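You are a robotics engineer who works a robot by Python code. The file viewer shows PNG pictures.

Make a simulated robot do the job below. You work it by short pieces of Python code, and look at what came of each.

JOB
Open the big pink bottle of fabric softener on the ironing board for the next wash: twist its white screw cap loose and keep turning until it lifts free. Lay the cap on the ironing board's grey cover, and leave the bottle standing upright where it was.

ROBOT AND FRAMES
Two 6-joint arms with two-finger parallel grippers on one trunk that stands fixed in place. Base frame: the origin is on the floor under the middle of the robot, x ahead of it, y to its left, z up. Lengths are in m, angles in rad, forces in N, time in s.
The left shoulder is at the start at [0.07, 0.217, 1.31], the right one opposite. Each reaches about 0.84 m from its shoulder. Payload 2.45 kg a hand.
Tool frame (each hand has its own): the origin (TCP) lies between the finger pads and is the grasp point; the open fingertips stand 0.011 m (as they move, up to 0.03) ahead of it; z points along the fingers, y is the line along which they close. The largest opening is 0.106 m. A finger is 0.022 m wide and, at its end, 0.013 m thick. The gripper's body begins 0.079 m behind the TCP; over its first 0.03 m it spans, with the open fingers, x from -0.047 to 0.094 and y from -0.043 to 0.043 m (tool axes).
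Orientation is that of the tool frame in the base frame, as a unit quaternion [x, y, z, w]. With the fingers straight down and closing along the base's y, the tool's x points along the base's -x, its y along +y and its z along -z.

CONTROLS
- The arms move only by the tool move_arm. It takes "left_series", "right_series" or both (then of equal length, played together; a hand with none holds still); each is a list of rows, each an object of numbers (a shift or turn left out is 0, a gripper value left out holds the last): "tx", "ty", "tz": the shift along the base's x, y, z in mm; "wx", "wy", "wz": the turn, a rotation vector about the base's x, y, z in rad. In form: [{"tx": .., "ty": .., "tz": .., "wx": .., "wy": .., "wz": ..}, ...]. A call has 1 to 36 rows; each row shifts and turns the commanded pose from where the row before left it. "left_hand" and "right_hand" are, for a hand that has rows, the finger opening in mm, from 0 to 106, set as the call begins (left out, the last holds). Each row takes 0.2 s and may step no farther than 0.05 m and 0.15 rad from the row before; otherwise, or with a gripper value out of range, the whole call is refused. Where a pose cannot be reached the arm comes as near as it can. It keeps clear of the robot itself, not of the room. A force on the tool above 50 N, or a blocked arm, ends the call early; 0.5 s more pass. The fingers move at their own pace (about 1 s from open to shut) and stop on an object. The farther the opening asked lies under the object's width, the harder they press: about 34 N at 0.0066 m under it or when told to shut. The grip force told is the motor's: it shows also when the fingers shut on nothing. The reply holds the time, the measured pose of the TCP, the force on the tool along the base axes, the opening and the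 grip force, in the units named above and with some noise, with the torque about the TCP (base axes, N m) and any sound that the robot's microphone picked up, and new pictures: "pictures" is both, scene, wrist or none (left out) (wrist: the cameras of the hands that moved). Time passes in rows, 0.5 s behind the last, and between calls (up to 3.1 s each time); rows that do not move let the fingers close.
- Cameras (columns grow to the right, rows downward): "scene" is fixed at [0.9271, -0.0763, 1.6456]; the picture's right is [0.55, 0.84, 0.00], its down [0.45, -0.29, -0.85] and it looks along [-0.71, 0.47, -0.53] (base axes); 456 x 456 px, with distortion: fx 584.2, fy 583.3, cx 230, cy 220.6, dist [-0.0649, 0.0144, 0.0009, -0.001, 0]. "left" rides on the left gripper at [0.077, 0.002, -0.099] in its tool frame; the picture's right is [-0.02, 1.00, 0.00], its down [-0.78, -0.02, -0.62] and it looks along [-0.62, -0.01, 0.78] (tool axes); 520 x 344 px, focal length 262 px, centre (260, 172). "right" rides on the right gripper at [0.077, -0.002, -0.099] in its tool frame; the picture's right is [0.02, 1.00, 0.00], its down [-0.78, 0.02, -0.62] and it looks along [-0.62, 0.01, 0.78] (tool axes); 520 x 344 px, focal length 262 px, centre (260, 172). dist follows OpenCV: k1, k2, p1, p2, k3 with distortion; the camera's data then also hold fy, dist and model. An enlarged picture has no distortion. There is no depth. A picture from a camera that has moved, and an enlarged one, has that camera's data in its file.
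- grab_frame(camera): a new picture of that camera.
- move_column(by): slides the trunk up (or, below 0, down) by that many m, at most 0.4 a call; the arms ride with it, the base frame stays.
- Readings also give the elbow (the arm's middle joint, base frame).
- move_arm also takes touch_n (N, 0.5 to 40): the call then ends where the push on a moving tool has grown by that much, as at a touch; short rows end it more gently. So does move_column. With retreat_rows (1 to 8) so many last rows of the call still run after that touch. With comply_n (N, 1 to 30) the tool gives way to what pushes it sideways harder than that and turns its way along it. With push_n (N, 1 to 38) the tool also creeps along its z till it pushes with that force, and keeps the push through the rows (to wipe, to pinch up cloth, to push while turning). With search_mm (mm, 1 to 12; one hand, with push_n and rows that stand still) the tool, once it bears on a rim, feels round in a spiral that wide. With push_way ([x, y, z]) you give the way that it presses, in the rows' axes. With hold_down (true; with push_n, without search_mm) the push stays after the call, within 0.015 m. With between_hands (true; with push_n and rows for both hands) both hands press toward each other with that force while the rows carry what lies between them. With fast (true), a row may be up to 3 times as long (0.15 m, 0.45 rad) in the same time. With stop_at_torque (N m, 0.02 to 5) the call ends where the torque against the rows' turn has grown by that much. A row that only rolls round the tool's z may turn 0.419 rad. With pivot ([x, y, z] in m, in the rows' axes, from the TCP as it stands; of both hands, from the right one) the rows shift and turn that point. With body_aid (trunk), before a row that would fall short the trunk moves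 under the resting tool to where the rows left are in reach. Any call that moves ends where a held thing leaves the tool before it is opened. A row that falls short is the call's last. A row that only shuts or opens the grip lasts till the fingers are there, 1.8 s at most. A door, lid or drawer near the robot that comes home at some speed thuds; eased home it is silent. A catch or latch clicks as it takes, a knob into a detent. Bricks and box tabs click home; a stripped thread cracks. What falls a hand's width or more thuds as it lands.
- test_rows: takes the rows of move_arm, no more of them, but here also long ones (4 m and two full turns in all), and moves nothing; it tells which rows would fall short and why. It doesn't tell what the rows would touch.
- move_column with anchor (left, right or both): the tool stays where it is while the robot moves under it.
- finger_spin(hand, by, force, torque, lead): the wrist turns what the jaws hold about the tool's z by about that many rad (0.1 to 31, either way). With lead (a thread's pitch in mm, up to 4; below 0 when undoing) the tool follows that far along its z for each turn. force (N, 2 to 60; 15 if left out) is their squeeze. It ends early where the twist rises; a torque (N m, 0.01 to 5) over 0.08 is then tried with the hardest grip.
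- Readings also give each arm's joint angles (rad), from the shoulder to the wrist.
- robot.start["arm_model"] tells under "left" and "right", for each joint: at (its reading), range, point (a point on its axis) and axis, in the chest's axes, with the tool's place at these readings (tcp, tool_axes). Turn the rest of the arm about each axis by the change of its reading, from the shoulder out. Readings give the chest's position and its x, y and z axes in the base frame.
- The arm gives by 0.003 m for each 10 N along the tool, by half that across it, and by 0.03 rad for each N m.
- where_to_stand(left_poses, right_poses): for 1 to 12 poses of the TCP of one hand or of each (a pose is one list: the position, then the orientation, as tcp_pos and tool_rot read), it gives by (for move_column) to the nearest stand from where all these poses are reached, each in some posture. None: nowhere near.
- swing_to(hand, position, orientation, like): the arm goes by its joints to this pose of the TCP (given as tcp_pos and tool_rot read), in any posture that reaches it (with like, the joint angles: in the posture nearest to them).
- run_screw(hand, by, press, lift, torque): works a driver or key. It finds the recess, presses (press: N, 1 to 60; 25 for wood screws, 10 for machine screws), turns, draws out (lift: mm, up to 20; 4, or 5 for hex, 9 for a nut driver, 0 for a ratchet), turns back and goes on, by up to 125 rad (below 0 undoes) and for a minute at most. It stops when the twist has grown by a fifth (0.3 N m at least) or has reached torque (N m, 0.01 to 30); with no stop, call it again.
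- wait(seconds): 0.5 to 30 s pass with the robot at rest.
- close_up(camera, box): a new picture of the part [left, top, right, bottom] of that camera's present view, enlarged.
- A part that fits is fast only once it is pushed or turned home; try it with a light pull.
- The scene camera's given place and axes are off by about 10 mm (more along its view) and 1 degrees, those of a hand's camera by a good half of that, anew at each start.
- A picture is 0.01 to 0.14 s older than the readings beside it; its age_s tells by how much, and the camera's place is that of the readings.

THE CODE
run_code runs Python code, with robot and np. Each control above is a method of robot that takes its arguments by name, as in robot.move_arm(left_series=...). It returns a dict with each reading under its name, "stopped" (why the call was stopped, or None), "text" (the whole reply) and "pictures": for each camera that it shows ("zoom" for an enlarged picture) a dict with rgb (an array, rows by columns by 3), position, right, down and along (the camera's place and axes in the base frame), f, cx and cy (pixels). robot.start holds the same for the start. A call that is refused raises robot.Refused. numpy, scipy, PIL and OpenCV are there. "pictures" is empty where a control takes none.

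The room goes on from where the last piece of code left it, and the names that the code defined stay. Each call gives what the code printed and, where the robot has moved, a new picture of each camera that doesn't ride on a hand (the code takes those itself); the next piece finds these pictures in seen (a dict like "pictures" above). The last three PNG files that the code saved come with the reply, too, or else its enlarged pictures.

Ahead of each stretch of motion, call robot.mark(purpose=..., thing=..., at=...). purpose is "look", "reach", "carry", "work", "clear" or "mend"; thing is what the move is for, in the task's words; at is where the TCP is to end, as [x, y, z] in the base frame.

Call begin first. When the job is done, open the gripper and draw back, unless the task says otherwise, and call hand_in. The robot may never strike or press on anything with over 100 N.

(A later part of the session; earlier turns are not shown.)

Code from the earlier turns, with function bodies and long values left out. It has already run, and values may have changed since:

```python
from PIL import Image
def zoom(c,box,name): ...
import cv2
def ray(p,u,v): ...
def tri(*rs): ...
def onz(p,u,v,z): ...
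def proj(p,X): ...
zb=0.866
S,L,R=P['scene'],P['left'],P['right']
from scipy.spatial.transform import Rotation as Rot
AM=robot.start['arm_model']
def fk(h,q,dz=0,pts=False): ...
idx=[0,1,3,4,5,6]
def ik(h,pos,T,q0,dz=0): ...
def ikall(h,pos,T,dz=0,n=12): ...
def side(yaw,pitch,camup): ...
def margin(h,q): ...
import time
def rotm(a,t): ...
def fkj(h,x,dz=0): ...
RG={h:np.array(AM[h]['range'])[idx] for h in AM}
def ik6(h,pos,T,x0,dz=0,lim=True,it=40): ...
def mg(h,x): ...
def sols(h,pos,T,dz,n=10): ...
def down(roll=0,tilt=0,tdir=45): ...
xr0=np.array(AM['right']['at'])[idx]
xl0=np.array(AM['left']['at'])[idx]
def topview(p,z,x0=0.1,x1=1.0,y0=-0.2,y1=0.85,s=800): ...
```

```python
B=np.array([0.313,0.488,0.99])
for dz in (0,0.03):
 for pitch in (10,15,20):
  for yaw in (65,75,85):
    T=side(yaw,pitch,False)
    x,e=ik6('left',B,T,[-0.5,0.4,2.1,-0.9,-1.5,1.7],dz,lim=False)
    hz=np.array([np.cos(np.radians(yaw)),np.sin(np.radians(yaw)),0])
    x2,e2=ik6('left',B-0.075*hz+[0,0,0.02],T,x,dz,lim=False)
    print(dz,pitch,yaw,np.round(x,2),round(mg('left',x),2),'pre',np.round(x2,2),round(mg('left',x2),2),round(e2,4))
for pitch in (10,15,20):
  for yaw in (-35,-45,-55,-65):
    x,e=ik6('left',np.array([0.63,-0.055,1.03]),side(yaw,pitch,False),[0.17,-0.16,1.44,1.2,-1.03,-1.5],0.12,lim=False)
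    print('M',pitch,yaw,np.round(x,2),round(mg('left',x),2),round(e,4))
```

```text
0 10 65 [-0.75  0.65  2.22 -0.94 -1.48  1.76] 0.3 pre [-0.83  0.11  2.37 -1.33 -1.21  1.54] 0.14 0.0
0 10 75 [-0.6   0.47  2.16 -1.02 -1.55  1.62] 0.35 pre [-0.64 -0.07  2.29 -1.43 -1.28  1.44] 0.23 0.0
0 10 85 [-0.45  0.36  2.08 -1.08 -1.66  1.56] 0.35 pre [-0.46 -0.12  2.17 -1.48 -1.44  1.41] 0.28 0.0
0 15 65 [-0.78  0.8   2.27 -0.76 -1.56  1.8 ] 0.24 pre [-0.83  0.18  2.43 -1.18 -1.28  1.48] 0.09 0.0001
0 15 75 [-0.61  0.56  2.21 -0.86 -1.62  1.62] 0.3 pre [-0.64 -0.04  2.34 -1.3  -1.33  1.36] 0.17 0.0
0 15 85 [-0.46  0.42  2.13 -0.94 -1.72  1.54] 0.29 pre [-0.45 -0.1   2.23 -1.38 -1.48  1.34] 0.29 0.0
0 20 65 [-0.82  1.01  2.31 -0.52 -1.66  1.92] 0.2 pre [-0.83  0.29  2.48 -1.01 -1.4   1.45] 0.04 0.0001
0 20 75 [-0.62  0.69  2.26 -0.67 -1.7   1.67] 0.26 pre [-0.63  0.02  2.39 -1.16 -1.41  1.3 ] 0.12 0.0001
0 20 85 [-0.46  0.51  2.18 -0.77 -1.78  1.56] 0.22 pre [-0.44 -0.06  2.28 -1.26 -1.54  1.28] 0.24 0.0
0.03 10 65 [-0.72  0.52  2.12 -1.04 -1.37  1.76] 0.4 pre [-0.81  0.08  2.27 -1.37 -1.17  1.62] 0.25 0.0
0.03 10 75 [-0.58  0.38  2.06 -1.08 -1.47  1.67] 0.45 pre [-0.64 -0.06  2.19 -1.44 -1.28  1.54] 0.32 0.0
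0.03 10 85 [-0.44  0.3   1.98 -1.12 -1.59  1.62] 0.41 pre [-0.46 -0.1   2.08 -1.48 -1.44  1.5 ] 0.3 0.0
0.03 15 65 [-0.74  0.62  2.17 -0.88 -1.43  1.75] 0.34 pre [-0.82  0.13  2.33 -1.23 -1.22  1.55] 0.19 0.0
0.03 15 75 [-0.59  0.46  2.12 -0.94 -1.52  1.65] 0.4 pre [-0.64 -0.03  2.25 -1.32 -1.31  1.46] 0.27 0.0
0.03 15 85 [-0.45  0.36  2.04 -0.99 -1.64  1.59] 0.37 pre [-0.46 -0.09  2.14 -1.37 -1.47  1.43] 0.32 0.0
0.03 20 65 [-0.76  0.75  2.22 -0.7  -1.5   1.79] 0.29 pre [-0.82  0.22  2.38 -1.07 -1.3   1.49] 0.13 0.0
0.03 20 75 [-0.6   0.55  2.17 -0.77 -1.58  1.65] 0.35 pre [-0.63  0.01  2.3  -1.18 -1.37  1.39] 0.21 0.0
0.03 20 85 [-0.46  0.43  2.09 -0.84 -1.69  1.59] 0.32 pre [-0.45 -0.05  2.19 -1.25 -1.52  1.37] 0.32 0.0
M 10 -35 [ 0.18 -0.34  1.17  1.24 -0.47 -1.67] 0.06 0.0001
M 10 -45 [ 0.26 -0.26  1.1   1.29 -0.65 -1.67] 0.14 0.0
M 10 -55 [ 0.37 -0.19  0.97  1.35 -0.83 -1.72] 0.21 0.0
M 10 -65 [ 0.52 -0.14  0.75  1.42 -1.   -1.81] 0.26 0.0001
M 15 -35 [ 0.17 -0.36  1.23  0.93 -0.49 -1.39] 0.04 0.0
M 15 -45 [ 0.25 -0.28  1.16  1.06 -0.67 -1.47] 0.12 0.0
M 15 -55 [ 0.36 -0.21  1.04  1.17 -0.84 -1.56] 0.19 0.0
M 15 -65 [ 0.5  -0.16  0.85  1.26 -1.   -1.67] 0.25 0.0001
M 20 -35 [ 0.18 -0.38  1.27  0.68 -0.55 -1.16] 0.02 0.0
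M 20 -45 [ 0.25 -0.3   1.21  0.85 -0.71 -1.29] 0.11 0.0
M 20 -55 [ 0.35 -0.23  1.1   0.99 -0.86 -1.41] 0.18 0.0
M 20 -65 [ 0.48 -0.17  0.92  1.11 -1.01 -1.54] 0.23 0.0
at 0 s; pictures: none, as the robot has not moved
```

```python
from scipy.spatial.transform import Slerp
def state():
    r=robot.grab_frame(camera='scene'); return r
r=state(); print(r.keys())
cur=robot.start
def pose(r,h): return np.array(r[h+'_tcp_pos']),Rot.from_quat(r[h+'_tool_rot']).as_matrix()
def interp(wps,ds=0.035,da=0.12):
    out=[]
    for (p0,T0),(p1,T1) in zip(wps[:-1],wps[1:]):
        rv=Rot.from_matrix(T1@T0.T).as_rotvec()
        n=int(max(1,np.ceil(np.linalg.norm(p1-p0)/ds),np.ceil(np.linalg.norm(rv)/da)))
        for k in range(1,n+1): out.append((p0+(p1-p0)*k/n,Rot.from_rotvec(rv*k/n).as_matrix()@T0))
    return out
def torows(start,poses):
    rows=[];p0,T0=start
    for p,T in poses:
        d=(p-p0)*1000; w=Rot.from_matrix(T@T0.T).as_rotvec()
        rows.append(dict(tx=float(d[0]),ty=float(d[1]),tz=float(d[2]),wx=float(w[0]),wy=float(w[1]),wz=float(w[2]))); p0,T0=p,T
    return rows
def sim(h,x,poses,dz,show=True):
    for p,T in poses:
        xn,e=ik6(h,p,T,x,dz,lim=False)
        if show: print(np.round(p,3),np.round(T[:,2],2),np.round(xn,2),'m',round(mg(h,xn),2),'dq',round(np.abs(xn-x).max(),2),'elb',np.round(fkj(h,xn,dz)[3][2],2),round(e,3))
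        x=xn
    return x
YAW,PIT=78,15
Tg=side(YAW,PIT,False); hz=np.array([np.cos(np.radians(YAW)),np.sin(np.radians(YAW)),0])
pre=B-0.085*hz+[0,0,0.03]
st=pose(cur,'left')
print('rot',Rot.from_matrix(Tg@st[1].T).magnitude())
path=interp([st,(pre,Tg)],da=0.1)
xe=sim('left',xl0,path,0)
xpre,_=ik6('left',pre,Tg,[-0.6,0,2.3,-1.3,-1.3,1.36],0); print(xpre)
for s in np.linspace(0,1,13):
    p,T,_,ps=fkj('left',xl0+(xpre-xl0)*s); print(np.round(p,3),np.round(T[:,2],2),np.round(T[:,0],2))
```

```text
dict_keys(['stopped', 'text', 'taken', 'pictures'])
rot 1.8116150787418754
[0.341 0.493 1.34 ] [ 0.06  0.05 -1.  ] [ 0.58  1.81  1.74  1.85 -2.05  0.22] m -0.05 dq 0.22 elb [0.06 0.51 1.39] 0.0
[0.339 0.488 1.323] [ 0.11  0.1  -0.99] [ 0.56  1.83  1.84  1.83 -1.98  0.36] m 0.02 dq 0.14 elb [0.05 0.5  1.39] 0.02
[0.336 0.483 1.305] [ 0.16  0.15 -0.98] [ 0.57  1.83  1.98  1.82 -1.93  0.54] m 0.08 dq 0.19 elb [0.05 0.5  1.39] 0.047
[0.334 0.478 1.287] [ 0.2   0.21 -0.96] [ 0.56  1.83  2.09  1.78 -1.88  0.71] m 0.12 dq 0.17 elb [0.05 0.5  1.39] 0.064
[0.331 0.473 1.269] [ 0.24  0.27 -0.93] [ 0.52  1.83  2.2   1.73 -1.86  0.89] m 0.15 dq 0.18 elb [0.06 0.5  1.39] 0.076
[0.328 0.469 1.251] [ 0.28  0.32 -0.9 ] [ 0.47  1.83  2.29  1.68 -1.84  1.08] m 0.16 dq 0.19 elb [0.06 0.5  1.39] 0.084
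[0.326 0.464 1.234] [ 0.31  0.38 -0.87] [ 0.41  1.83  2.38  1.63 -1.85  1.27] m 0.13 dq 0.19 elb [0.07 0.5  1.39] 0.088
[0.323 0.459 1.216] [ 0.33  0.44 -0.83] [ 0.32  1.83  2.46  1.56 -1.87  1.46] m 0.05 dq 0.19 elb [0.07 0.5  1.39] 0.092
[0.321 0.454 1.198] [ 0.35  0.5  -0.79] [ 0.2   1.83  2.54  1.46 -1.9   1.64] m -0.02 dq 0.18 elb [0.08 0.5  1.39] 0.093
[0.318 0.449 1.18 ] [ 0.36  0.56 -0.75] [ 0.07  1.83  2.6   1.33 -1.93  1.8 ] m -0.08 dq 0.16 elb [0.09 0.5  1.39] 0.09
[0.316 0.444 1.162] [ 0.37  0.61 -0.7 ] [-0.08  1.83  2.64  1.16 -1.95  1.94] m -0.13 dq 0.17 elb [0.1  0.5  1.38] 0.08
[0.313 0.439 1.145] [ 0.37  0.67 -0.65] [-0.23  1.83  2.66  0.97 -1.96  2.05] m -0.15 dq 0.19 elb [0.12 0.5  1.38] 0.066
[0.311 0.434 1.127] [ 0.36  0.72 -0.6 ] [-0.35  1.62  2.66  0.54 -2.07  1.91] m -0.15 dq 0.43 elb [0.1  0.51 1.31] 0.034
[0.308 0.429 1.109] [ 0.35  0.77 -0.54] [-0.48  1.57  2.67  0.36 -2.08  1.98] m -0.15 dq 0.18 elb [0.1  0.51 1.3 ] 0.02
[0.306 0.424 1.091] [ 0.33  0.81 -0.49] [-0.61  1.57  2.66  0.24 -2.07  2.08] m -0.14 dq 0.12 elb [0.09 0.51 1.29] 0.006
[0.303 0.42  1.073] [ 0.31  0.85 -0.43] [-0.57  0.55  2.61 -0.71 -1.85  1.17] m -0.1 dq 1.03 elb [-0.04  0.37  1.08] 0.0
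[0.3   0.415 1.056] [ 0.28  0.89 -0.37] [-0.59  0.1   2.53 -1.05 -1.52  1.06] m -0.02 dq 0.44 elb [-0.07  0.25  1.05] 0.0
[0.298 0.41  1.038] [ 0.24  0.92 -0.31] [-0.6  -0.09  2.44 -1.25 -1.36  1.15] m 0.07 dq 0.2 elb [-0.07  0.19  1.05] 0.0
[0.295 0.405 1.02 ] [ 0.2   0.94 -0.26] [-0.59 -0.19  2.34 -1.4  -1.29  1.31] m 0.17 dq 0.16 elb [-0.07  0.16  1.05] 0.0
[-0.5906 -0.1846  2.3409 -1.3983 -1.2935  1.3099]
[0.34  0.496 1.36 ] [ 0.  0. -1.] [-1. -0. -0.]
[0.374 0.523 1.282] [-0.02  0.12 -0.99] [-1.   -0.08  0.02]
[0.402 0.537 1.206] [-0.02  0.22 -0.97] [-0.99 -0.14 -0.01]
[0.424 0.538 1.136] [ 0.02  0.32 -0.95] [-0.98 -0.18 -0.08]
[0.439 0.529 1.073] [ 0.09  0.4  -0.91] [-0.96 -0.21 -0.18]
[0.448 0.51  1.022] [ 0.17  0.46 -0.87] [-0.92 -0.24 -0.31]
[0.449 0.486 0.983] [ 0.26  0.52 -0.82] [-0.85 -0.28 -0.44]
[0.443 0.461 0.959] [ 0.33  0.57 -0.75] [-0.75 -0.32 -0.57]
[0.429 0.439 0.949] [ 0.38  0.63 -0.67] [-0.63 -0.36 -0.69]
[0.406 0.422 0.952] [ 0.4   0.71 -0.59] [-0.47 -0.39 -0.79]
[0.376 0.412 0.966] [ 0.37  0.79 -0.49] [-0.31 -0.39 -0.87]
[0.338 0.407 0.989] [ 0.3   0.87 -0.38] [-0.17 -0.34 -0.92]
[0.295 0.405 1.02 ] [ 0.2   0.94 -0.26] [-0.05 -0.25 -0.97]
at 0 s; pictures: none, as the robot has not moved
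```

```python
from scipy.optimize import minimize
HP=np.array([[0,0.06,0.005,0.015],[0,-0.06,0.005,0.015],[0,0.065,-0.04,0.02],[0,-0.065,-0.04,0.02],[0,0,-0.11,0.055],[0.07,0,-0.105,0.035],[0,0,-0.17,0.06],[0,0,-0.217,0.07]])
def clear_b(h,x,dz=0,Bc=B):
    p,T,_,ps=fkj(h,x,dz)
    pts=np.r_[p+HP[:,:3]@T.T,[ps[2]+(ps[4]-ps[2])*s for s in (0,.33,.66)]]; rad=np.r_[HP[:,3],[0.06]*3]
    rr=np.maximum(np.linalg.norm(pts[:,:2]-Bc[:2],axis=1)-0.041,0); hh=np.maximum(pts[:,2]-1.11,0)
    return (np.hypot(rr,hh)-rad).min(), (pts[:,2]-rad).min()-zb
pre=B-0.085*hz+[0,0,0.025]
xpre,_=ik6('left',pre,Tg,[-0.6,0,2.3,-1.3,-1.3,1.36],0)
def bez(c,s): 
    c1,c2=c[:6],c[6:]; return (1-s)**3*xl0+3*(1-s)**2*s*c1+3*(1-s)*s*s*c2+s**3*xpre
SS=np.linspace(0,1,17)
def cost(c):
    xs=np.array([bez(c,s) for s in SS]); F=[fkj('left',x) for x in xs]
    ps=np.array([f[0] for f in F]); J=16*np.sum(np.diff(ps,axis=0)**2)*6+16*0.02*np.sum(np.diff(xs,axis=0)**2)
    J+=16*0.15*sum(Rot.from_matrix(a[1]@b[1].T).magnitude()**2 for a,b in zip(F[:-1],F[1:]))
    for s,x in zip(SS[1:-1],xs[1:-1]):
        cb,ct=clear_b('left',x); need=0.06 if s<0.8 else 0.04
        J+=300*max(0,need-cb)**2+300*max(0,0.05-ct)**2+30*max(0,min(0.12,0.06+s)-mg('left',x))**2
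    return J
c0=np.r_[xl0+(xpre-xl0)/3+[0.2,-0.5,0.2,0,0,0],xl0+(xpre-xl0)*2/3+[0.2,-0.5,0.2,0,0,0]]
o=minimize(cost,c0,method='L-BFGS-B',options=dict(maxiter=40)); print(o.fun)
cA=o.x
for s in SS:
    x=bez(cA,s);p,T,J,ps=fkj('left',x); print(round(s,2),np.round(p,3),np.round(T[:,2],2),np.round(x,2),np.round(clear_b('left',x),3),'det',round(np.linalg.det(J)*1e5,2))
```

```text
3.0773965104462224
0.0 [0.34  0.496 1.36 ] [ 0.  0. -1.] [ 0.4   2.04  1.62  2.05 -1.95  0.05] [0.23  0.473] det -9.94
0.06 [0.357 0.483 1.335] [ 0.04  0.08 -1.  ] [ 0.4   2.    1.74  1.96 -1.87  0.28] [0.204 0.444] det -8.32
0.12 [0.372 0.472 1.305] [ 0.06  0.15 -0.99] [ 0.39  1.93  1.85  1.85 -1.83  0.47] [0.178 0.411] det -6.16
0.19 [0.387 0.461 1.272] [ 0.09  0.21 -0.97] [ 0.38  1.83  1.95  1.71 -1.81  0.63] [0.154 0.376] det -3.87
0.25 [0.401 0.449 1.239] [ 0.14  0.26 -0.96] [ 0.35  1.71  2.04  1.55 -1.81  0.76] [0.124 0.341] det -1.75
0.31 [0.415 0.435 1.206] [ 0.2   0.3  -0.94] [ 0.32  1.57  2.12  1.36 -1.82  0.86] [0.096 0.308] det 0.04
0.38 [0.429 0.418 1.176] [ 0.26  0.32 -0.91] [ 0.28  1.41  2.19  1.16 -1.84  0.94] [0.074 0.279] det 1.45
0.44 [0.441 0.4   1.149] [ 0.34  0.33 -0.88] [ 0.23  1.24  2.25  0.95 -1.87  1.  ] [0.064 0.255] det 2.48
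0.5 [0.449 0.382 1.124] [ 0.4   0.34 -0.85] [ 0.17  1.06  2.3   0.71 -1.89  1.04] [0.064 0.234] det 3.19
0.56 [0.452 0.368 1.102] [ 0.45  0.36 -0.82] [ 0.1   0.88  2.34  0.47 -1.9   1.07] [0.059 0.198] det 3.66
0.62 [0.447 0.36  1.081] [ 0.47  0.4  -0.79] [ 0.03  0.7   2.37  0.22 -1.9   1.1 ] [0.059 0.157] det 3.99
0.69 [0.435 0.359 1.06 ] [ 0.45  0.47 -0.76] [-0.05  0.52  2.39 -0.04 -1.88  1.12] [0.06  0.124] det 4.25
0.75 [0.413 0.365 1.039] [ 0.4   0.55 -0.73] [-0.14  0.35  2.4  -0.31 -1.83  1.14] [0.05  0.103] det 4.53
0.81 [0.383 0.376 1.022] [ 0.33  0.66 -0.68] [-0.24  0.19  2.4  -0.58 -1.75  1.17] [0.036 0.093] det 4.85
0.88 [0.348 0.389 1.011] [ 0.24  0.78 -0.59] [-0.35  0.05  2.38 -0.85 -1.64  1.21] [0.03  0.095] det 5.25
0.94 [0.316 0.401 1.009] [ 0.18  0.88 -0.44] [-0.47 -0.08  2.36 -1.13 -1.49  1.26] [0.036 0.092] det 5.69
1.0 [0.295 0.405 1.015] [ 0.2   0.94 -0.26] [-0.59 -0.18  2.33 -1.4  -1.3   1.33] [0.044 0.074] det 6.07
at 0 s; pictures: none, as the robot has not moved
```

```python
def PQ(p,T): return list(map(float,p))+list(map(float,Rot.from_matrix(T).as_quat()))
xv=np.array([0.17,0.95,2.28,0.6,-1.85,1.0])
pv,Tv,_,_=fkj('left',xv); print(pv,Tv)
for s in np.linspace(0,1,9):
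    x=xl0+(xv-xl0)*s; print(np.round(fkj('left',x)[0],3),np.round(clear_b('left',x),3))
print(robot.where_to_stand(left_poses=[PQ(pre,Tg),PQ(B,Tg),PQ(pv,Tv)])['text'])
M=np.array([0.63,-0.055,1.03]); TM=side(-52,PIT,False)
print(robot.where_to_stand(left_poses=[PQ(M,TM)],right_poses=[PQ(M+[0,0,0.125],down()),PQ(M+[0,0,0.165],down())])['text'])
print(robot.where_to_stand(right_poses=[PQ([0.665,0.055,0.895],down(35,23,35))])['text'])
# carry path check
Bup=B+[0,0,0.12]
xg,_=ik6('left',B,Tg,xpre,0)
xM,_=ik6('left',M+[0,0,0.03],TM,[0.3,-0.2,1.1,1.1,-0.8,-1.5],0.12)
for s in np.linspace(0,1,13):
    x=xg+(xM-xg)*s; p,T,_,_=fkj('left',x,0.12)
    print(np.round(p,3),'yaw',round(np.degrees(np.arctan2(T[1,2],T[0,2]))),'pitch',round(np.degrees(-np.arcsin(T[2,2]))))
```

```text
[0.4681 0.3762 1.1162] [[-0.6995 -0.5515  0.4546]
 [-0.4494  0.834   0.3203]
 [-0.5557  0.0197 -0.8312]]
[0.34  0.496 1.36 ] [0.23  0.473]
[0.358 0.503 1.308] [0.175 0.417]
[0.377 0.502 1.26 ] [0.128 0.366]
[0.395 0.494 1.218] [0.096 0.32 ]
[0.413 0.479 1.181] [0.085 0.281]
[0.43  0.458 1.152] [0.067 0.252]
[0.446 0.432 1.131] [0.062 0.233]
[0.459 0.404 1.119] [0.067 0.226]
[0.468 0.376 1.116] [0.064 0.218]
by: 0.1
by: None
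by: None
[0.313 0.488 1.11 ] yaw 78 pitch 15
[0.329 0.476 1.058] yaw 78 pitch 26
[0.347 0.452 1.009] yaw 76 pitch 38
[0.369 0.418 0.966] yaw 71 pitch 49
[0.394 0.374 0.932] yaw 62 pitch 60
[0.422 0.322 0.909] yaw 43 pitch 68
[0.453 0.265 0.898] yaw 8 pitch 71
[0.485 0.206 0.9  ] yaw -22 pitch 66
[0.517 0.146 0.914] yaw -38 pitch 57
[0.549 0.089 0.939] yaw -46 pitch 46
[0.579 0.036 0.974] yaw -50 pitch 35
[ 0.606 -0.012  1.015] yaw -52 pitch 25
[ 0.63  -0.055  1.06 ] yaw -52 pitch 15
at 0 s; pictures: scene
```

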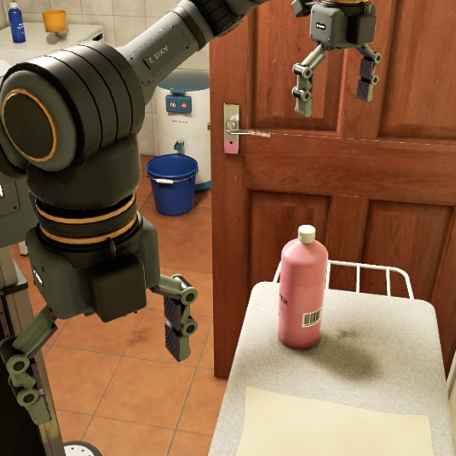

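```python
def wts(l=None,r=None):
    k={}
    if l: k['left_poses']=[PQ(*a) for a in l]
    if r: k['right_poses']=[PQ(*a) for a in r]
    return robot.where_to_stand(**k)['text']
print('pre',wts([(pre,Tg)]),'B',wts([(B,Tg)]),'via',wts([(pv,Tv)]))
for yaw in (-45,-52,-60): print('M left',yaw,wts([(M,side(yaw,PIT,False))]))
for z in (0.10,0.125,0.165): print('M right',z,wts(None,[(M+[0,0,z],down())]))
str_=pose(cur,'right')
print(robot.test_rows(right_series=torows(str_,interp([str_,(np.array([0.635,-0.03,1.12]),down()),(M+[0,0,0.125-0.12],down())])))['text'])
print(robot.test_rows(right_series=torows(str_,interp([str_,(np.array([0.665,0.055,1.1]),down(35,23,35)),(np.array([0.665,0.055,0.895]),down(35,23,35))])))['text'])
```

```text
pre by: 0.1 B by: 0.0 via by: 0.0
M left -45 by: -0.6
M left -52 by: -0.6
M left -60 by: -0.3
M right 0.1 by: 0.1
M right 0.125 by: 0.1
M right 0.165 by: 0.1
right hand would fall short: row 1, 2, 3, 4, 5, 6, 7, 8, 9 (row 1: joint 2, 5 at its end (1 is at the shoulder); short by 0.022 m and 0.0 rad; another posture of the arm reaches the last pose; with body_aid the robot looks for a place from which the rows are in reach)
right hand would fall short: row 1, 2, 3, 4, 5, 6, 7, 8, 9, 10, 11, 12, 13 (row 1: the arm would meet the robot's body; short by 0.027 m and 0.087 rad; the last pose is in reach with the trunk moved by -0.4 m; with body_aid the robot looks for a place from which the rows are in reach)
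at 0 s; pictures: scene
```

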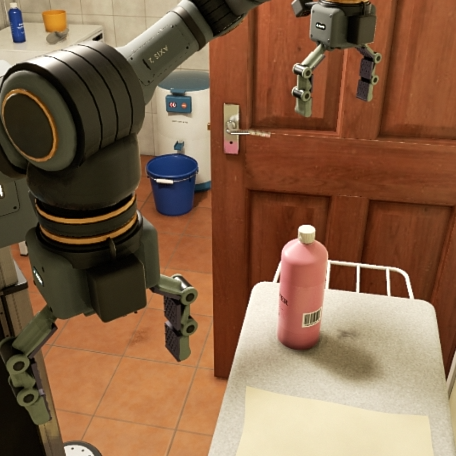

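```python
t0=time.time()
def ok(h,x):
    p,T,_,_=fkj(h,x)
    t=wts([(p,T)]) if h=='left' else wts(None,[(p,T)])
    return t.strip()=='by: 0.0'
for q1 in (-0.6,-0.3,0,0.3,0.6,0.9,1.2,1.5):
    lo,hi=-0.42,0.3
    for k in range(5):
        m=(lo+hi)/2
        if ok('left',np.array([q1,m,1.0 if q1>0 else 2.0,0.5,-1.0,0])): hi=m
        else: lo=m
    print(q1,round(hi,3),round(time.time()-t0))
```

```text
-0.6 -0.15 1
-0.3 -0.15 1
0 -0.172 2
0.3 0.3 3
0.6 0.3 4
0.9 0.21 4
1.2 0.3 5
1.5 0.3 6
at 0 s; pictures: scene
```

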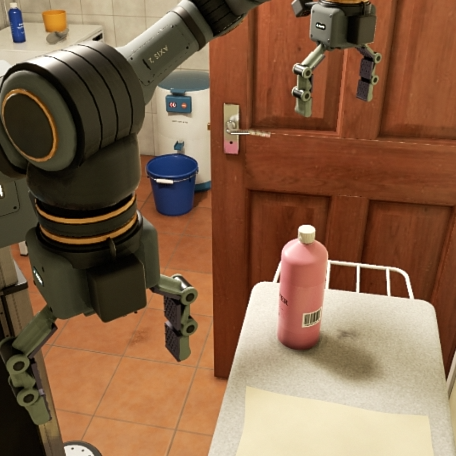

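```python
for h in ('left','right'):
  for q4 in (1.0,0.5,1.6):
    print(h,'q4',q4)
    for q1 in (0.0,0.3,0.6,0.9,1.2,1.5):
        row=[]
        for q2 in (0.1,-0.1,-0.15,-0.2,-0.25,-0.3,-0.35,-0.39):
            p,T,_,_=fkj(h,np.array([q1,q2,q4,0.5,-1.0,0]))
            t=wts([(p,T)]) if h=='left' else wts(None,[(p,T)])
            row.append(t.replace('by: ','').rjust(6))
        print(q1,''.join(row))
```

```text
left q4 1.0
0.0   -0.1  -0.1   0.0  None  None  None  None  None
0.3   -0.2  -0.1   0.0  None  None  None  None  None
0.6   -0.2  -0.2  -0.2  -0.2   0.0  None  None  None
0.9   -0.1  -0.1  -0.1   0.0   0.0   0.0  None  None
1.2    0.1   0.1   0.1  None  None  None  None  None
1.5    0.1   0.1   0.1  None  None  None  None  None
left q4 0.5
0.0   -0.2  -0.1  None  None  None  None  None  None
0.3   -0.2  -0.1  None  None  None  None  None  None
0.6   -0.3  -0.3  -0.1  None  None  None  None  None
0.9   -0.2  -0.2  -0.2  -0.1  -0.1  None  None  None
1.2   None  None  None  None  None  None  None  None
1.5   None  None  None  None  None  None  None  None
left q4 1.6
0.0    0.0   0.0   0.0   0.1  None  None  -0.7  -0.7
0.3    0.0   0.0   0.0  -0.2  -0.3  None  None  None
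0.6    0.0   0.0   0.0   0.0   0.0  -0.1  -0.4  -0.4
0.9    0.0   0.0   0.0   0.0   0.0   0.0  None  None
1.2    0.0   0.0   0.0  -0.1  -0.1  -0.1  -0.1  -0.1
1.5    0.0   0.0   0.0   0.0   0.0   0.0   0.0   0.0
right q4 1.0
0.0   -0.1  -0.1   0.0  None  None  None  None  None
0.3   -0.2  -0.2   0.0  None  None  None  -0.7  -0.7
0.6   -0.2  -0.2  -0.2  -0.2  -0.3  -0.4  -0.4  None
0.9   -0.1  -0.1  -0.1  -0.1   0.0   0.0  -0.1  -0.2
1.2    0.1   0.1   0.1   0.1   0.1   0.1   0.0  None
1.5    0.1   0.1   0.1   0.1   0.1   0.1   0.0   0.0
right q4 0.5
0.0   -0.2  -0.1  None  None  None  None  None  None
0.3   -0.2  -0.1  None  None  None  None  None  None
0.6   -0.3  -0.3  -0.1  None  None  None  None  None
0.9   -0.2  -0.2  -0.2  -0.2  -0.2  -0.3  None  None
1.2   None  None  None  None  None  None  None  None
1.5   None  None  None  None  None  None  None  None
right q4 1.6
0.0    0.0   0.0   0.0   0.1  None  None  -0.7  -0.6
0.3    0.0   0.0   0.0  -0.2  -0.3  -0.4  -0.4  -0.4
0.6    0.0   0.0   0.0   0.0   0.0  -0.1  -0.2  -0.2
0.9    0.0   0.0   0.0   0.0   0.0   0.0  -0.1  -0.1
1.2    0.0   0.0   0.0   0.0   0.0   0.0   0.0  -0.1
1.5    0.0   0.0   0.0   0.0   0.0   0.0   0.0   0.0
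at 0 s; pictures: scene
```

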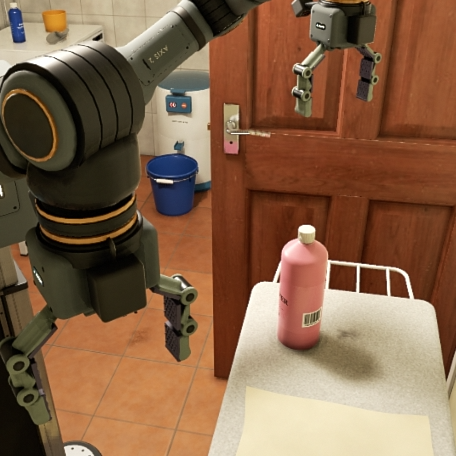

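```python
def jposes(h,xs,dz=0):
    # FK poses, with the small model offset taken out at the start
    off=pose(cur,h)[0]-fkj(h,np.array(cur[h+'_joint angles'])[idx],dz)[0]
    return [(fkj(h,x,dz)[0]+off,fkj(h,x,dz)[1]) for x in xs]
for q1 in (-0.6,0,0.3,0.45,0.6,0.75,0.9,1.05,1.2,1.35):
    xa=np.array([1.5,-0.1,0.8,0.1,-1.5,0.4]); xb=np.array([q1,-0.1,1.0 if q1>0 else 2.0,0.1,-1.0,0.4])
    xs=[xr0+(xa-xr0)*s for s in np.linspace(0,1,6)[1:]]+[xa+(xb-xa)*s for s in np.linspace(0,1,11)[1:]]
    q2s=np.arange(-0.12,-0.401,-0.02)
    for q2 in q2s: x=xb.copy();x[1]=q2;xs.append(x)
    t=robot.test_rows(right_series=torows(str_,jposes('right',xs)))['text']
    import re
    m=re.search(r'\(row (\d+): ([^;]*);',t)
    print(q1, (int(m.group(1)), round(q2s[max(0,int(m.group(1))-16)],2),m.group(2)) if m else t)
```

```text
-0.6 (19, np.float64(-0.18), "the arm would meet the robot's body")
0 (20, np.float64(-0.2), "the arm would meet the robot's body")
0.3 (19, np.float64(-0.18), "the arm would meet the robot's body")
0.45 (21, np.float64(-0.22), "the arm would meet the robot's body")
0.6 (24, np.float64(-0.28), "the arm would meet the robot's body")
0.75 (26, np.float64(-0.32), "the arm would meet the robot's body")
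0.9 (27, np.float64(-0.34), "the arm would meet the robot's body")
1.05 (29, np.float64(-0.38), "the arm would meet the robot's body")
1.2 (30, np.float64(-0.4), "the arm would meet the robot's body")
1.35 every row is in reach
at 0 s; pictures: scene
```

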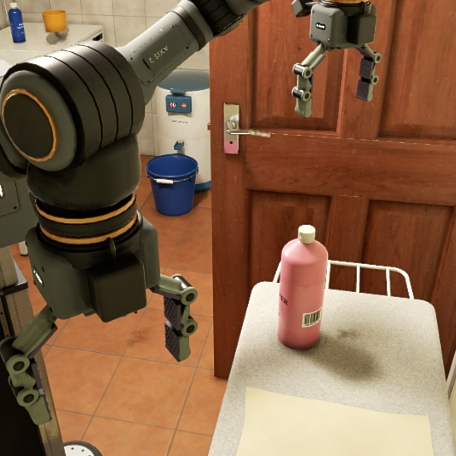

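```python
def q2min(q1): return np.interp(q1,[-1,0.3,0.45,0.6,0.75,0.9,1.05,1.2,1.35],[-0.15,-0.155,-0.19,-0.24,-0.28,-0.31,-0.345,-0.375,-0.40])
def mg(h,x): return min(np.minimum(x-RG[h][:,0],RG[h][:,1]-x).min(), x[1]-q2min(x[0]))
res=[]
for dz in (0.06,0.10,0.14):
 for x_ in (0.60,0.62,0.63,0.64,0.65):
  for y in (-0.02,-0.035,-0.05,-0.065):
    zl=1.02
    mr=9
    for h_ in (0.125,0.16):
        x,e=ik6('right',np.r_[x_,y,zl+h_],down(),[1.1,-0.3,0.6,0,-1.8,0],dz,lim=False)
        mr=min(mr,mg('right',x) if e<5e-4 else -9,(x[2]-0.15)/2)
    if mr<0: continue
    best=(-9,)
    for yaw in (-50,-55,-60,-65,-70):
        xl,el=ik6('left',np.r_[x_,y,zl],side(yaw,15,False),[0.4,-0.16,1.0,1.2,-1.0,-1.6],dz,lim=False)
        if el<5e-4: best=max(best,(round(min(mg('left',xl),(xl[2]-0.15)/3),3),yaw,tuple(np.round(xl,2).tolist())))
    res.append((round(min(mr,best[0]),3),dz,x_,y,round(mr,3),np.round(x,2).tolist(),best))
for a in sorted(res,reverse=True)[:12]: print(a)
for dz in (0,-0.05,-0.1):
    for spot in ((0.66,0.05),(0.645,0.065),(0.68,0.035)):
        best=None
        for tilt in range(10,44,2):
            for td in (35,50,65,80):
                x,e=ik6('right',np.r_[spot,0.895],down(td,tilt,td),[1.0,-0.3,0.5,0,-1,0],dz,lim=False)
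                if e<3e-4 and mg('right',x)>0.01 and x[2]>0.2: best=(tilt,td,np.round(x,2));break
            if best:break
        print(dz,spot,best)
```

```text
(np.float64(0.083), 0.1, 0.65, -0.065, np.float64(0.083), [1.15, -0.27, 0.74, -0.12, -1.9, 0.21], (np.float64(0.124), -70, (0.72, -0.14, 0.52, 1.34, -1.04, -1.8)))
(np.float64(0.073), 0.14, 0.65, -0.065, np.float64(0.081), [1.1, -0.27, 0.71, -0.13, -1.82, 0.21], (np.float64(0.073), -60, (0.62, -0.17, 0.54, 1.42, -0.85, -1.87)))
(np.float64(0.066), 0.06, 0.65, -0.05, np.float64(0.066), [1.25, -0.3, 0.68, -0.1, -1.94, 0.25], (np.float64(0.112), -70, (0.61, -0.13, 0.83, 1.23, -1.12, -1.59)))
(np.float64(0.065), 0.14, 0.65, -0.05, np.float64(0.065), [1.12, -0.3, 0.66, -0.13, -1.8, 0.24], (np.float64(0.092), -60, (0.6, -0.15, 0.58, 1.41, -0.87, -1.85)))
(np.float64(0.065), 0.1, 0.65, -0.05, np.float64(0.065), [1.18, -0.3, 0.69, -0.12, -1.88, 0.24], (np.float64(0.136), -70, (0.7, -0.12, 0.56, 1.34, -1.07, -1.79)))
(np.float64(0.059), 0.1, 0.64, -0.065, np.float64(0.059), [1.09, -0.29, 0.84, -0.14, -1.95, 0.2], (np.float64(0.1), -70, (0.64, -0.15, 0.65, 1.29, -1.06, -1.74)))
(np.float64(0.057), 0.06, 0.65, -0.035, np.float64(0.057), [1.28, -0.32, 0.62, -0.1, -1.91, 0.27], (np.float64(0.138), -70, (0.61, -0.1, 0.84, 1.25, -1.14, -1.58)))
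(np.float64(0.055), 0.14, 0.64, -0.065, np.float64(0.055), [1.04, -0.28, 0.82, -0.15, -1.87, 0.2], (np.float64(0.102), -65, (0.66, -0.16, 0.47, 1.42, -0.93, -1.91)))
(np.float64(0.05), 0.14, 0.65, -0.035, np.float64(0.05), [1.16, -0.32, 0.59, -0.13, -1.77, 0.27], (np.float64(0.112), -60, (0.58, -0.12, 0.61, 1.42, -0.9, -1.84)))
(np.float64(0.05), 0.1, 0.65, -0.035, np.float64(0.05), [1.21, -0.32, 0.63, -0.12, -1.85, 0.27], (np.float64(0.144), -70, (0.69, -0.1, 0.58, 1.35, -1.09, -1.78)))
(np.float64(0.043), 0.06, 0.65, -0.02, np.float64(0.043), [1.32, -0.34, 0.54, -0.09, -1.87, 0.3], (np.float64(0.164), -70, (0.6, -0.08, 0.85, 1.27, -1.16, -1.58)))
(np.float64(0.042), 0.06, 0.65, -0.065, np.float64(0.042), [1.22, -0.27, 0.73, -0.1, -1.97, 0.22], (np.float64(0.088), -70, (0.62, -0.16, 0.81, 1.22, -1.09, -1.59)))
0 (0.66, 0.05) (24, 65, array([ 1.05, -0.31,  0.27,  0.19, -1.08, -0.96]))
0 (0.645, 0.065) (36, 80, array([ 1.01, -0.26,  0.28,  0.5 , -1.11, -1.38]))
0 (0.68, 0.035) (24, 50, array([ 1.04, -0.3 ,  0.29,  0.11, -1.01, -0.68]))
-0.05 (0.66, 0.05) (26, 80, array([ 1.15, -0.28,  0.25,  0.32, -1.23, -1.23]))
-0.05 (0.645, 0.065) (30, 80, array([ 0.93, -0.31,  0.61,  0.31, -1.36, -1.2 ]))
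-0.05 (0.68, 0.035) (18, 50, array([ 1.13, -0.33,  0.3 ,  0.04, -1.19, -0.6 ]))
-0.1 (0.66, 0.05) (18, 80, array([ 1.21, -0.33,  0.31,  0.17, -1.4 , -1.11]))
-0.1 (0.645, 0.065) (36, 80, array([ 0.87, -0.29,  0.83,  0.39, -1.48, -1.18]))
-0.1 (0.68, 0.035) (14, 50, array([ 1.26, -0.35,  0.25,  0.02, -1.31, -0.55]))
at 0 s; pictures: none, as the robot has not moved
```

```python
YAW=70; Tg=side(YAW,PIT,False); hz=np.array([np.cos(np.radians(YAW)),np.sin(np.radians(YAW)),0])
M=np.array([0.645,-0.05,1.02]); YM=-66; TM=side(YM,PIT,False)
pre=B-0.085*hz+[0,0,0.015]
xpre,e=ik6('left',pre,Tg,[-0.6,0,2.3,-1.3,-1.3,1.36],0,lim=False); print('pre',xpre,mg('left',xpre))
xg,e=ik6('left',B,Tg,xpre,0,lim=False); print('g',xg,mg('left',xg))
def carry(p0,T0,p1,dyaw,n=22,bulge=(0.06,0.04,0.02)):
    out=[]
    for s in np.linspace(0,1,n+1)[1:]:
        u=0.6*(3*s*s-2*s**3)+0.4*s
        out.append((p0+(p1-p0)*u+4*u*(1-u)*np.array(bulge),rotm(np.array([0,0,1.]),np.radians(dyaw)*u)@T0))
    return out
sim('left',xg,carry(B+[0,0,0.1],Tg,M,YM-YAW,n=24),0.1)
def bez2(c,s): return (1-s)**3*xv+3*(1-s)**2*s*c[:6]+3*(1-s)*s*s*c[6:]+s**3*xpre
print('approach')
for s in np.linspace(0,1,11):
    x=xv+(xpre-xv)*s+4*s*(1-s)*np.array([0.1,-0.15,0.06,0,-0.05,-0.1]); p,T,_,_=fkj('left',x); print(np.round(p,3),np.round(T[:,2],2),np.round(x,2),np.round(clear_b('left',x),3),round(mg('left',x),2))
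```

```text
pre [-0.7492 -0.0702  2.3776 -1.3174 -1.2012  1.4036] 0.08076597978074922
g [-0.6885  0.6632  2.2434 -0.8057 -1.5854  1.6972] 0.2699145802375025
[0.324 0.48  1.09 ] [ 0.37  0.89 -0.26] [-0.67  0.62  2.24 -0.84 -1.52  1.65] m 0.27 dq 0.06 elb [-0.06  0.39  1.2 ] 0.0
[0.338 0.471 1.09 ] [ 0.43  0.87 -0.26] [-0.66  0.57  2.24 -0.87 -1.45  1.6 ] m 0.27 dq 0.08 elb [-0.06  0.38  1.19] 0.0
[0.355 0.458 1.09 ] [ 0.49  0.83 -0.26] [-0.64  0.52  2.24 -0.9  -1.35  1.55] m 0.28 dq 0.09 elb [-0.06  0.36  1.18] 0.0
[0.374 0.444 1.09 ] [ 0.56  0.79 -0.26] [-0.61  0.47  2.23 -0.92 -1.25  1.49] m 0.28 dq 0.1 elb [-0.06  0.35  1.18] 0.0
[0.394 0.427 1.09 ] [ 0.63  0.73 -0.26] [-0.59  0.42  2.22 -0.93 -1.14  1.43] m 0.29 dq 0.11 elb [-0.06  0.34  1.17] 0.0
[0.415 0.409 1.089] [ 0.7   0.67 -0.26] [-0.57  0.37  2.21 -0.92 -1.02  1.36] m 0.3 dq 0.12 elb [-0.05  0.33  1.16] 0.0
[0.436 0.388 1.088] [ 0.77  0.59 -0.26] [-0.54  0.33  2.2  -0.9  -0.9   1.27] m 0.32 dq 0.12 elb [-0.05  0.31  1.15] 0.0
[0.458 0.365 1.086] [ 0.83  0.49 -0.26] [-0.51  0.3   2.17 -0.85 -0.77  1.18] m 0.34 dq 0.12 elb [-0.04  0.31  1.15] 0.0
[0.48  0.341 1.084] [ 0.88  0.39 -0.26] [-0.47  0.27  2.14 -0.76 -0.66  1.05] m 0.37 dq 0.13 elb [-0.03  0.3   1.14] 0.0
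[0.5   0.315 1.082] [ 0.93  0.28 -0.26] [-0.42  0.24  2.11 -0.62 -0.55  0.88] m 0.39 dq 0.17 elb [-0.02  0.29  1.13] 0.0
[0.52  0.288 1.079] [ 0.95  0.16 -0.26] [-0.37  0.21  2.06 -0.41 -0.45  0.63] m 0.37 dq 0.25 elb [-0.01  0.28  1.13] 0.0
[0.539 0.259 1.075] [ 0.97  0.03 -0.26] [-0.32  0.19  2.01 -0.11 -0.39  0.3 ] m 0.34 dq 0.34 elb [0.01 0.27 1.12] 0.0
[0.556 0.229 1.071] [ 0.96 -0.09 -0.26] [-0.25  0.15  1.95  0.25 -0.38 -0.1 ] m 0.31 dq 0.4 elb [0.02 0.26 1.12] 0.0
[0.572 0.199 1.067] [ 0.94 -0.21 -0.26] [-0.19  0.12  1.88  0.57 -0.42 -0.46] m 0.28 dq 0.36 elb [0.04 0.25 1.11] 0.0
[0.586 0.169 1.062] [ 0.91 -0.33 -0.26] [-0.11  0.09  1.79  0.8  -0.49 -0.74] m 0.24 dq 0.28 elb [0.06 0.24 1.11] 0.0
[0.598 0.138 1.057] [ 0.86 -0.43 -0.26] [-0.04  0.05  1.7   0.96 -0.58 -0.94] m 0.21 dq 0.2 elb [0.09 0.23 1.11] 0.0
[0.609 0.108 1.051] [ 0.81 -0.53 -0.26] [ 0.04  0.02  1.6   1.05 -0.67 -1.09] m 0.17 dq 0.15 elb [0.11 0.22 1.11] 0.0
[0.618 0.079 1.046] [ 0.74 -0.62 -0.26] [ 0.12 -0.01  1.5   1.12 -0.75 -1.21] m 0.14 dq 0.12 elb [0.13 0.21 1.12] 0.0
[0.626 0.051 1.041] [ 0.68 -0.69 -0.26] [ 0.2  -0.04  1.38  1.16 -0.82 -1.31] m 0.11 dq 0.11 elb [0.16 0.2  1.12] 0.0
[0.632 0.026 1.036] [ 0.61 -0.75 -0.26] [ 0.27 -0.07  1.26  1.19 -0.89 -1.4 ] m 0.09 dq 0.12 elb [0.18 0.2  1.13] 0.0
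[0.637 0.002 1.031] [ 0.54 -0.8  -0.26] [ 0.35 -0.09  1.14  1.22 -0.94 -1.48] m 0.08 dq 0.13 elb [0.2  0.19 1.14] 0.0
[ 0.64  -0.019  1.027] [ 0.48 -0.84 -0.26] [ 0.43 -0.11  1.01  1.24 -0.97 -1.55] m 0.07 dq 0.13 elb [0.22 0.18 1.15] 0.0
[ 0.643 -0.036  1.023] [ 0.43 -0.86 -0.26] [ 0.51 -0.13  0.88  1.26 -1.   -1.62] m 0.08 dq 0.13 elb [0.24 0.18 1.17] 0.0
[ 0.645 -0.05   1.02 ] [ 0.39 -0.88 -0.26] [ 0.57 -0.14  0.76  1.28 -1.02 -1.68] m 0.09 dq 0.12 elb [0.25 0.18 1.18] 0.0
approach
[0.468 0.376 1.116] [ 0.45  0.32 -0.83] [ 0.17  0.95  2.28  0.6  -1.85  1.  ] [0.064 0.218] 0.16
[0.477 0.357 1.1  ] [ 0.53  0.31 -0.79] [ 0.11  0.79  2.31  0.41 -1.8   1.  ] [0.063 0.18 ] 0.2
[0.48  0.346 1.086] [ 0.58  0.33 -0.75] [ 0.05  0.65  2.34  0.22 -1.75  1.02] [0.08  0.149] 0.18
[0.475 0.342 1.072] [ 0.6   0.37 -0.71] [-0.02  0.52  2.36  0.02 -1.7   1.04] [0.088 0.125] 0.15
[0.464 0.345 1.058] [ 0.6   0.44 -0.67] [-0.1   0.4   2.38 -0.17 -1.64  1.07] [0.082 0.108] 0.14
[0.445 0.354 1.043] [ 0.57  0.52 -0.64] [-0.19  0.29  2.39 -0.36 -1.58  1.1 ] [0.071 0.098] 0.12
[0.419 0.366 1.03 ] [ 0.52  0.61 -0.59] [-0.29  0.19  2.4  -0.55 -1.51  1.15] [0.051 0.096] 0.12
[0.388 0.38  1.018] [ 0.46  0.71 -0.53] [-0.39  0.11  2.4  -0.74 -1.44  1.2 ] [0.027 0.099] 0.11
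[0.353 0.393 1.01 ] [ 0.4   0.8  -0.46] [-0.5   0.04  2.4  -0.93 -1.36  1.26] [0.015 0.096] 0.12
[0.318 0.403 1.006] [ 0.35  0.86 -0.37] [-0.62 -0.02  2.39 -1.13 -1.28  1.33] [0.023 0.078] 0.12
[0.284 0.408 1.005] [ 0.33  0.91 -0.26] [-0.75 -0.07  2.38 -1.32 -1.2   1.4 ] [0.044 0.064] 0.08
at 0 s; pictures: none, as the robot has not moved
```

```python
xv=np.array([0.1,0.9,2.2,0.5,-1.8,1.0])
pv,Tv,_,_=fkj('left',xv,0.1); print(pv,Tv[:,2])
for s in np.linspace(0,1,7):
    x=xl0+(xv-xl0)*s; print(np.round(fkj('left',x,0.1)[0],3),np.round(clear_b('left',x,0.1),3))
pre=B-0.10*hz+[0,0,0.02]
def curve(a,b,n,bulge=(0,0,0),rot_lead=1.0):
    rv=Rot.from_matrix(b[1]@a[1].T).as_rotvec(); out=[]
    for s in np.linspace(0,1,n+1)[1:]:
        u=0.6*(3*s*s-2*s**3)+0.4*s
        out.append((a[0]+(b[0]-a[0])*u+4*u*(1-u)*np.array(bulge),Rot.from_rotvec(rv*(1-(1-u)**rot_lead)).as_matrix()@a[1]))
    return out
x=xv
for p,T in curve((pv,Tv),(pre,Tg),12,bulge=(0.015,-0.02,-0.02)):
    x,e=ik6('left',p,T,x,0.1,lim=False); print(np.round(p,3),np.round(x,2),round(mg('left',x),2),np.round(clear_b('left',x,0.1),3),round(e,4))
```

```text
[0.4716 0.3977 1.1765] [ 0.4052  0.356  -0.8421]
[0.34  0.496 1.46 ] [0.33  0.573]
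[0.368 0.508 1.387] [0.253 0.495]
[0.394 0.507 1.321] [0.188 0.424]
[0.419 0.492 1.265] [0.148 0.364]
[0.441 0.466 1.22 ] [0.125 0.32 ]
[0.459 0.433 1.191] [0.101 0.295]
[0.472 0.398 1.177] [0.095 0.289]
[0.465 0.394 1.166] [ 0.05  0.85  2.23  0.4  -1.8   1.01] 0.21 [0.085 0.278] 0.0001
[0.456 0.389 1.15 ] [-0.02  0.76  2.27  0.24 -1.79  1.  ] 0.21 [0.071 0.262] 0.0001
[0.444 0.384 1.132] [-0.1   0.62  2.3   0.02 -1.76  0.96] 0.21 [0.055 0.241] 0.0001
[0.428 0.38  1.112] [-0.2   0.45  2.32 -0.24 -1.69  0.91] 0.19 [0.042 0.215] 0.0001
[0.41  0.377 1.092] [-0.3   0.27  2.32 -0.49 -1.55  0.88] 0.19 [0.032 0.201] 0.0001
[0.39  0.376 1.073] [-0.4   0.11  2.3  -0.7  -1.39  0.92] 0.21 [0.024 0.177] 0.0
[0.369 0.376 1.056] [-0.49 -0.01  2.27 -0.9  -1.24  1.03] 0.14 [0.02 0.15] 0.0
[0.347 0.379 1.042] [-0.57 -0.08  2.22 -1.08 -1.15  1.18] 0.07 [0.022 0.126] 0.0001
[0.326 0.382 1.03 ] [-0.63 -0.11  2.17 -1.23 -1.1   1.35] 0.04 [0.029 0.105] 0.0
[0.306 0.387 1.021] [-0.67 -0.12  2.12 -1.34 -1.09  1.5 ] 0.03 [0.039 0.089] 0.0
[0.29  0.391 1.014] [-0.69 -0.12  2.09 -1.43 -1.11  1.62] 0.03 [0.049 0.077] 0.0
[0.279 0.394 1.01 ] [-0.71 -0.12  2.06 -1.47 -1.13  1.7 ] 0.03 [0.057 0.069] 0.0
at 0 s; pictures: none, as the robot has not moved
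```

```python
YAW=66; Tg=side(YAW,PIT,False); hz=np.array([np.cos(np.radians(YAW)),np.sin(np.radians(YAW)),0])
pre=B-0.095*hz+[0,0,0.02]
xpre,e=ik6('left',pre,Tg,[-0.6,0,2.3,-1.3,-1.3,1.36],0.1,lim=False); print(xpre,mg('left',xpre))
def bez3(c,s): return (1-s)**3*xv+3*(1-s)**2*s*c[:6]+3*(1-s)*s*s*c[6:]+s**3*xpre
SS=np.linspace(0,1,13)
def cost(c):
    xs=np.array([bez3(c,s) for s in SS]); F=[fkj('left',x,0.1) for x in xs]
    ps=np.array([f[0] for f in F]); J=12*np.sum(np.diff(ps,axis=0)**2)*6+12*0.02*np.sum(np.diff(xs,axis=0)**2)
    J+=12*0.15*sum(Rot.from_matrix(a[1]@b[1].T).magnitude()**2 for a,b in zip(F[:-1],F[1:]))
    for s,x in zip(SS[1:-1],xs[1:-1]):
        cb,ct=clear_b('left',x,0.1)
        J+=600*max(0,0.048-cb)**2+300*max(0,0.05-ct)**2+60*max(0,0.09-mg('left',x))**2
    return J
o=minimize(cost,np.r_[xv+(xpre-xv)/3,xv+(xpre-xv)*2/3],method='L-BFGS-B',options=dict(maxiter=50)); cB=o.x
for s in SS:
    x=bez3(cB,s);p,T,J,ps=fkj('left',x,0.1); print(round(s,2),np.round(p,3),np.round(T[:,2],2),np.round(x,2),np.round(clear_b('left',x,0.1),3),round(mg('left',x),2))
for d in (0,0.04,0.08):
    x,e=ik6('left',B-d*hz,Tg,xpre,0,lim=False); print('return',d,np.round(x,2),round(mg('left',x),2))
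```

```text
[-0.7673 -0.0451  2.0853 -1.4373 -1.0871  1.7234] 0.10579897223975307
0.0 [0.472 0.398 1.177] [ 0.41  0.36 -0.84] [ 0.1  0.9  2.2  0.5 -1.8  1. ] [0.095 0.289] 0.21
0.08 [0.456 0.389 1.159] [ 0.4   0.43 -0.81] [ 0.03  0.75  2.26  0.27 -1.85  1.  ] [0.075 0.268] 0.15
0.17 [0.439 0.377 1.142] [ 0.39  0.47 -0.79] [-0.04  0.61  2.31  0.07 -1.86  1.  ] [0.058 0.239] 0.14
0.25 [0.421 0.365 1.125] [ 0.39  0.49 -0.78] [-0.13  0.48  2.35 -0.1  -1.84  1.  ] [0.049 0.218] 0.16
0.33 [0.403 0.356 1.109] [ 0.39  0.51 -0.77] [-0.22  0.36  2.39 -0.25 -1.78  1.01] [0.048 0.206] 0.12
0.42 [0.385 0.352 1.094] [ 0.39  0.53 -0.75] [-0.31  0.25  2.41 -0.38 -1.69  1.02] [0.048 0.201] 0.1
0.5 [0.366 0.352 1.081] [ 0.39  0.57 -0.73] [-0.41  0.15  2.42 -0.51 -1.6   1.05] [0.047 0.192] 0.09
0.58 [0.348 0.357 1.068] [ 0.37  0.62 -0.69] [-0.5   0.07  2.42 -0.63 -1.49  1.1 ] [0.047 0.178] 0.09
0.67 [0.33  0.365 1.055] [ 0.36  0.68 -0.64] [-0.58  0.01  2.4  -0.75 -1.38  1.17] [0.046 0.166] 0.12
0.75 [0.312 0.374 1.043] [ 0.35  0.74 -0.58] [-0.65 -0.03  2.35 -0.89 -1.28  1.26] [0.047 0.146] 0.12
0.83 [0.296 0.383 1.031] [ 0.34  0.8  -0.5 ] [-0.71 -0.06  2.29 -1.05 -1.19  1.38] [0.05  0.122] 0.09
0.92 [0.283 0.393 1.019] [ 0.35  0.85 -0.39] [-0.75 -0.06  2.2  -1.23 -1.13  1.53] [0.052 0.095] 0.09
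1.0 [0.274 0.401 1.01 ] [ 0.39  0.88 -0.26] [-0.77 -0.05  2.09 -1.44 -1.09  1.72] [0.052 0.069] 0.11
return 0 [-0.76  0.77  2.26 -0.77 -1.57  1.77] 0.25
return 0.04 [-0.77  0.44  2.32 -1.   -1.44  1.61] 0.19
return 0.08 [-0.81  0.07  2.36 -1.25 -1.21  1.5 ] 0.16
at 0 s; pictures: none, as the robot has not moved
```

```python
def show(r):
    print(r['text'])
def q7(x): return [float(x[0]),float(x[1]),0.0]+[float(v) for v in x[2:]]
robot.mark(purpose='reach',thing='pink bottle of fabric softener',at=[float(v) for v in pre])
cur=robot.move_column(by=0.1); show(cur)
cur=robot.swing_to(hand='left',position=list(map(float,pv)),orientation=list(map(float,Rot.from_matrix(Tv).as_quat())),like=q7(xv)); show(cur)
def grab(c,name=None,k=2):
    p=robot.grab_frame(camera=c)['pictures'][c]
    if name:
        im=Image.fromarray(p['rgb']); im.resize((im.width*k,im.height*k),Image.LANCZOS).save(name+'.png')
    return p
L2=grab('left','left'); S2=grab('scene','scene')
```

```text
t: 1.8
left_tcp_pos: [0.3435, 0.4982, 1.457]
left_tool_rot: [0.0, 1.0, -0.001, -0.001]
left_contact_force: [-0.4, -0.5, 0.6]
left_moment: [0.02, 0.01, 0.01]
left_width: 0.1062
left_finger_force: 0.1
left_joint angles: [0.41, 2.019, 0.0, 1.627, 2.039, -1.955, 0.054]
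left_elbow: [0.046, 0.4848, 1.5441]
right_tcp_pos: [0.6062, 0.0292, 1.4048]
right_tool_rot: [0.0, 1.0, -0.002, -0.001]
right_contact_force: [-0.1, -0.4, 1.1]
right_moment: [0.01, -0.01, 0.02]
right_width: 0.1058
right_finger_force: 0.2
right_joint angles: [1.838, -0.401, 0.0, 0.195, 0.113, -2.012, 0.436]
right_elbow: [0.3249, -0.0997, 1.5098]
trunk travel left (down, up): [-0.883, 0.057]
chest position: [0.0044, 0.0034, 1.4118]
chest axes: [[1.0, 0.0, -0.0029], [0.0, 1.0, -0.0023], [0.0029, 0.0023, 1.0]]
t: 5.1
left_tcp_pos: [0.4717, 0.3983, 1.1761]
left_tool_rot: [-0.31, 0.909, 0.107, 0.258]
left_contact_force: [0.5, -0.6, 1.1]
left_moment: [-0.01, -0.03, 0.03]
left_width: 0.1062
left_finger_force: 0.0
left_joint angles: [0.084, 0.934, 0.0, 2.22, 0.524, -1.792, 1.037]
left_elbow: [0.1133, 0.4575, 1.2354]
right_tcp_pos: [0.6065, 0.0292, 1.4053]
right_tool_rot: [0.0, 1.0, -0.002, -0.001]
right_contact_force: [0.1, 0.0, 0.2]
right_moment: [0.03, 0.03, -0.01]
right_width: 0.1058
right_finger_force: 0.1
right_joint angles: [1.843, -0.403, 0.0, 0.194, 0.115, -2.014, 0.44]
right_elbow: [0.3249, -0.0997, 1.5098]
trunk travel left (down, up): [-0.883, 0.057]
chest position: [0.0052, 0.002, 1.4104]
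chest axes: [[1.0, 0.0, -0.0031], [0.0, 1.0, -0.0017], [0.0031, 0.0017, 1.0]]
at 5 s; pictures: scene, left.png, scene.png
```

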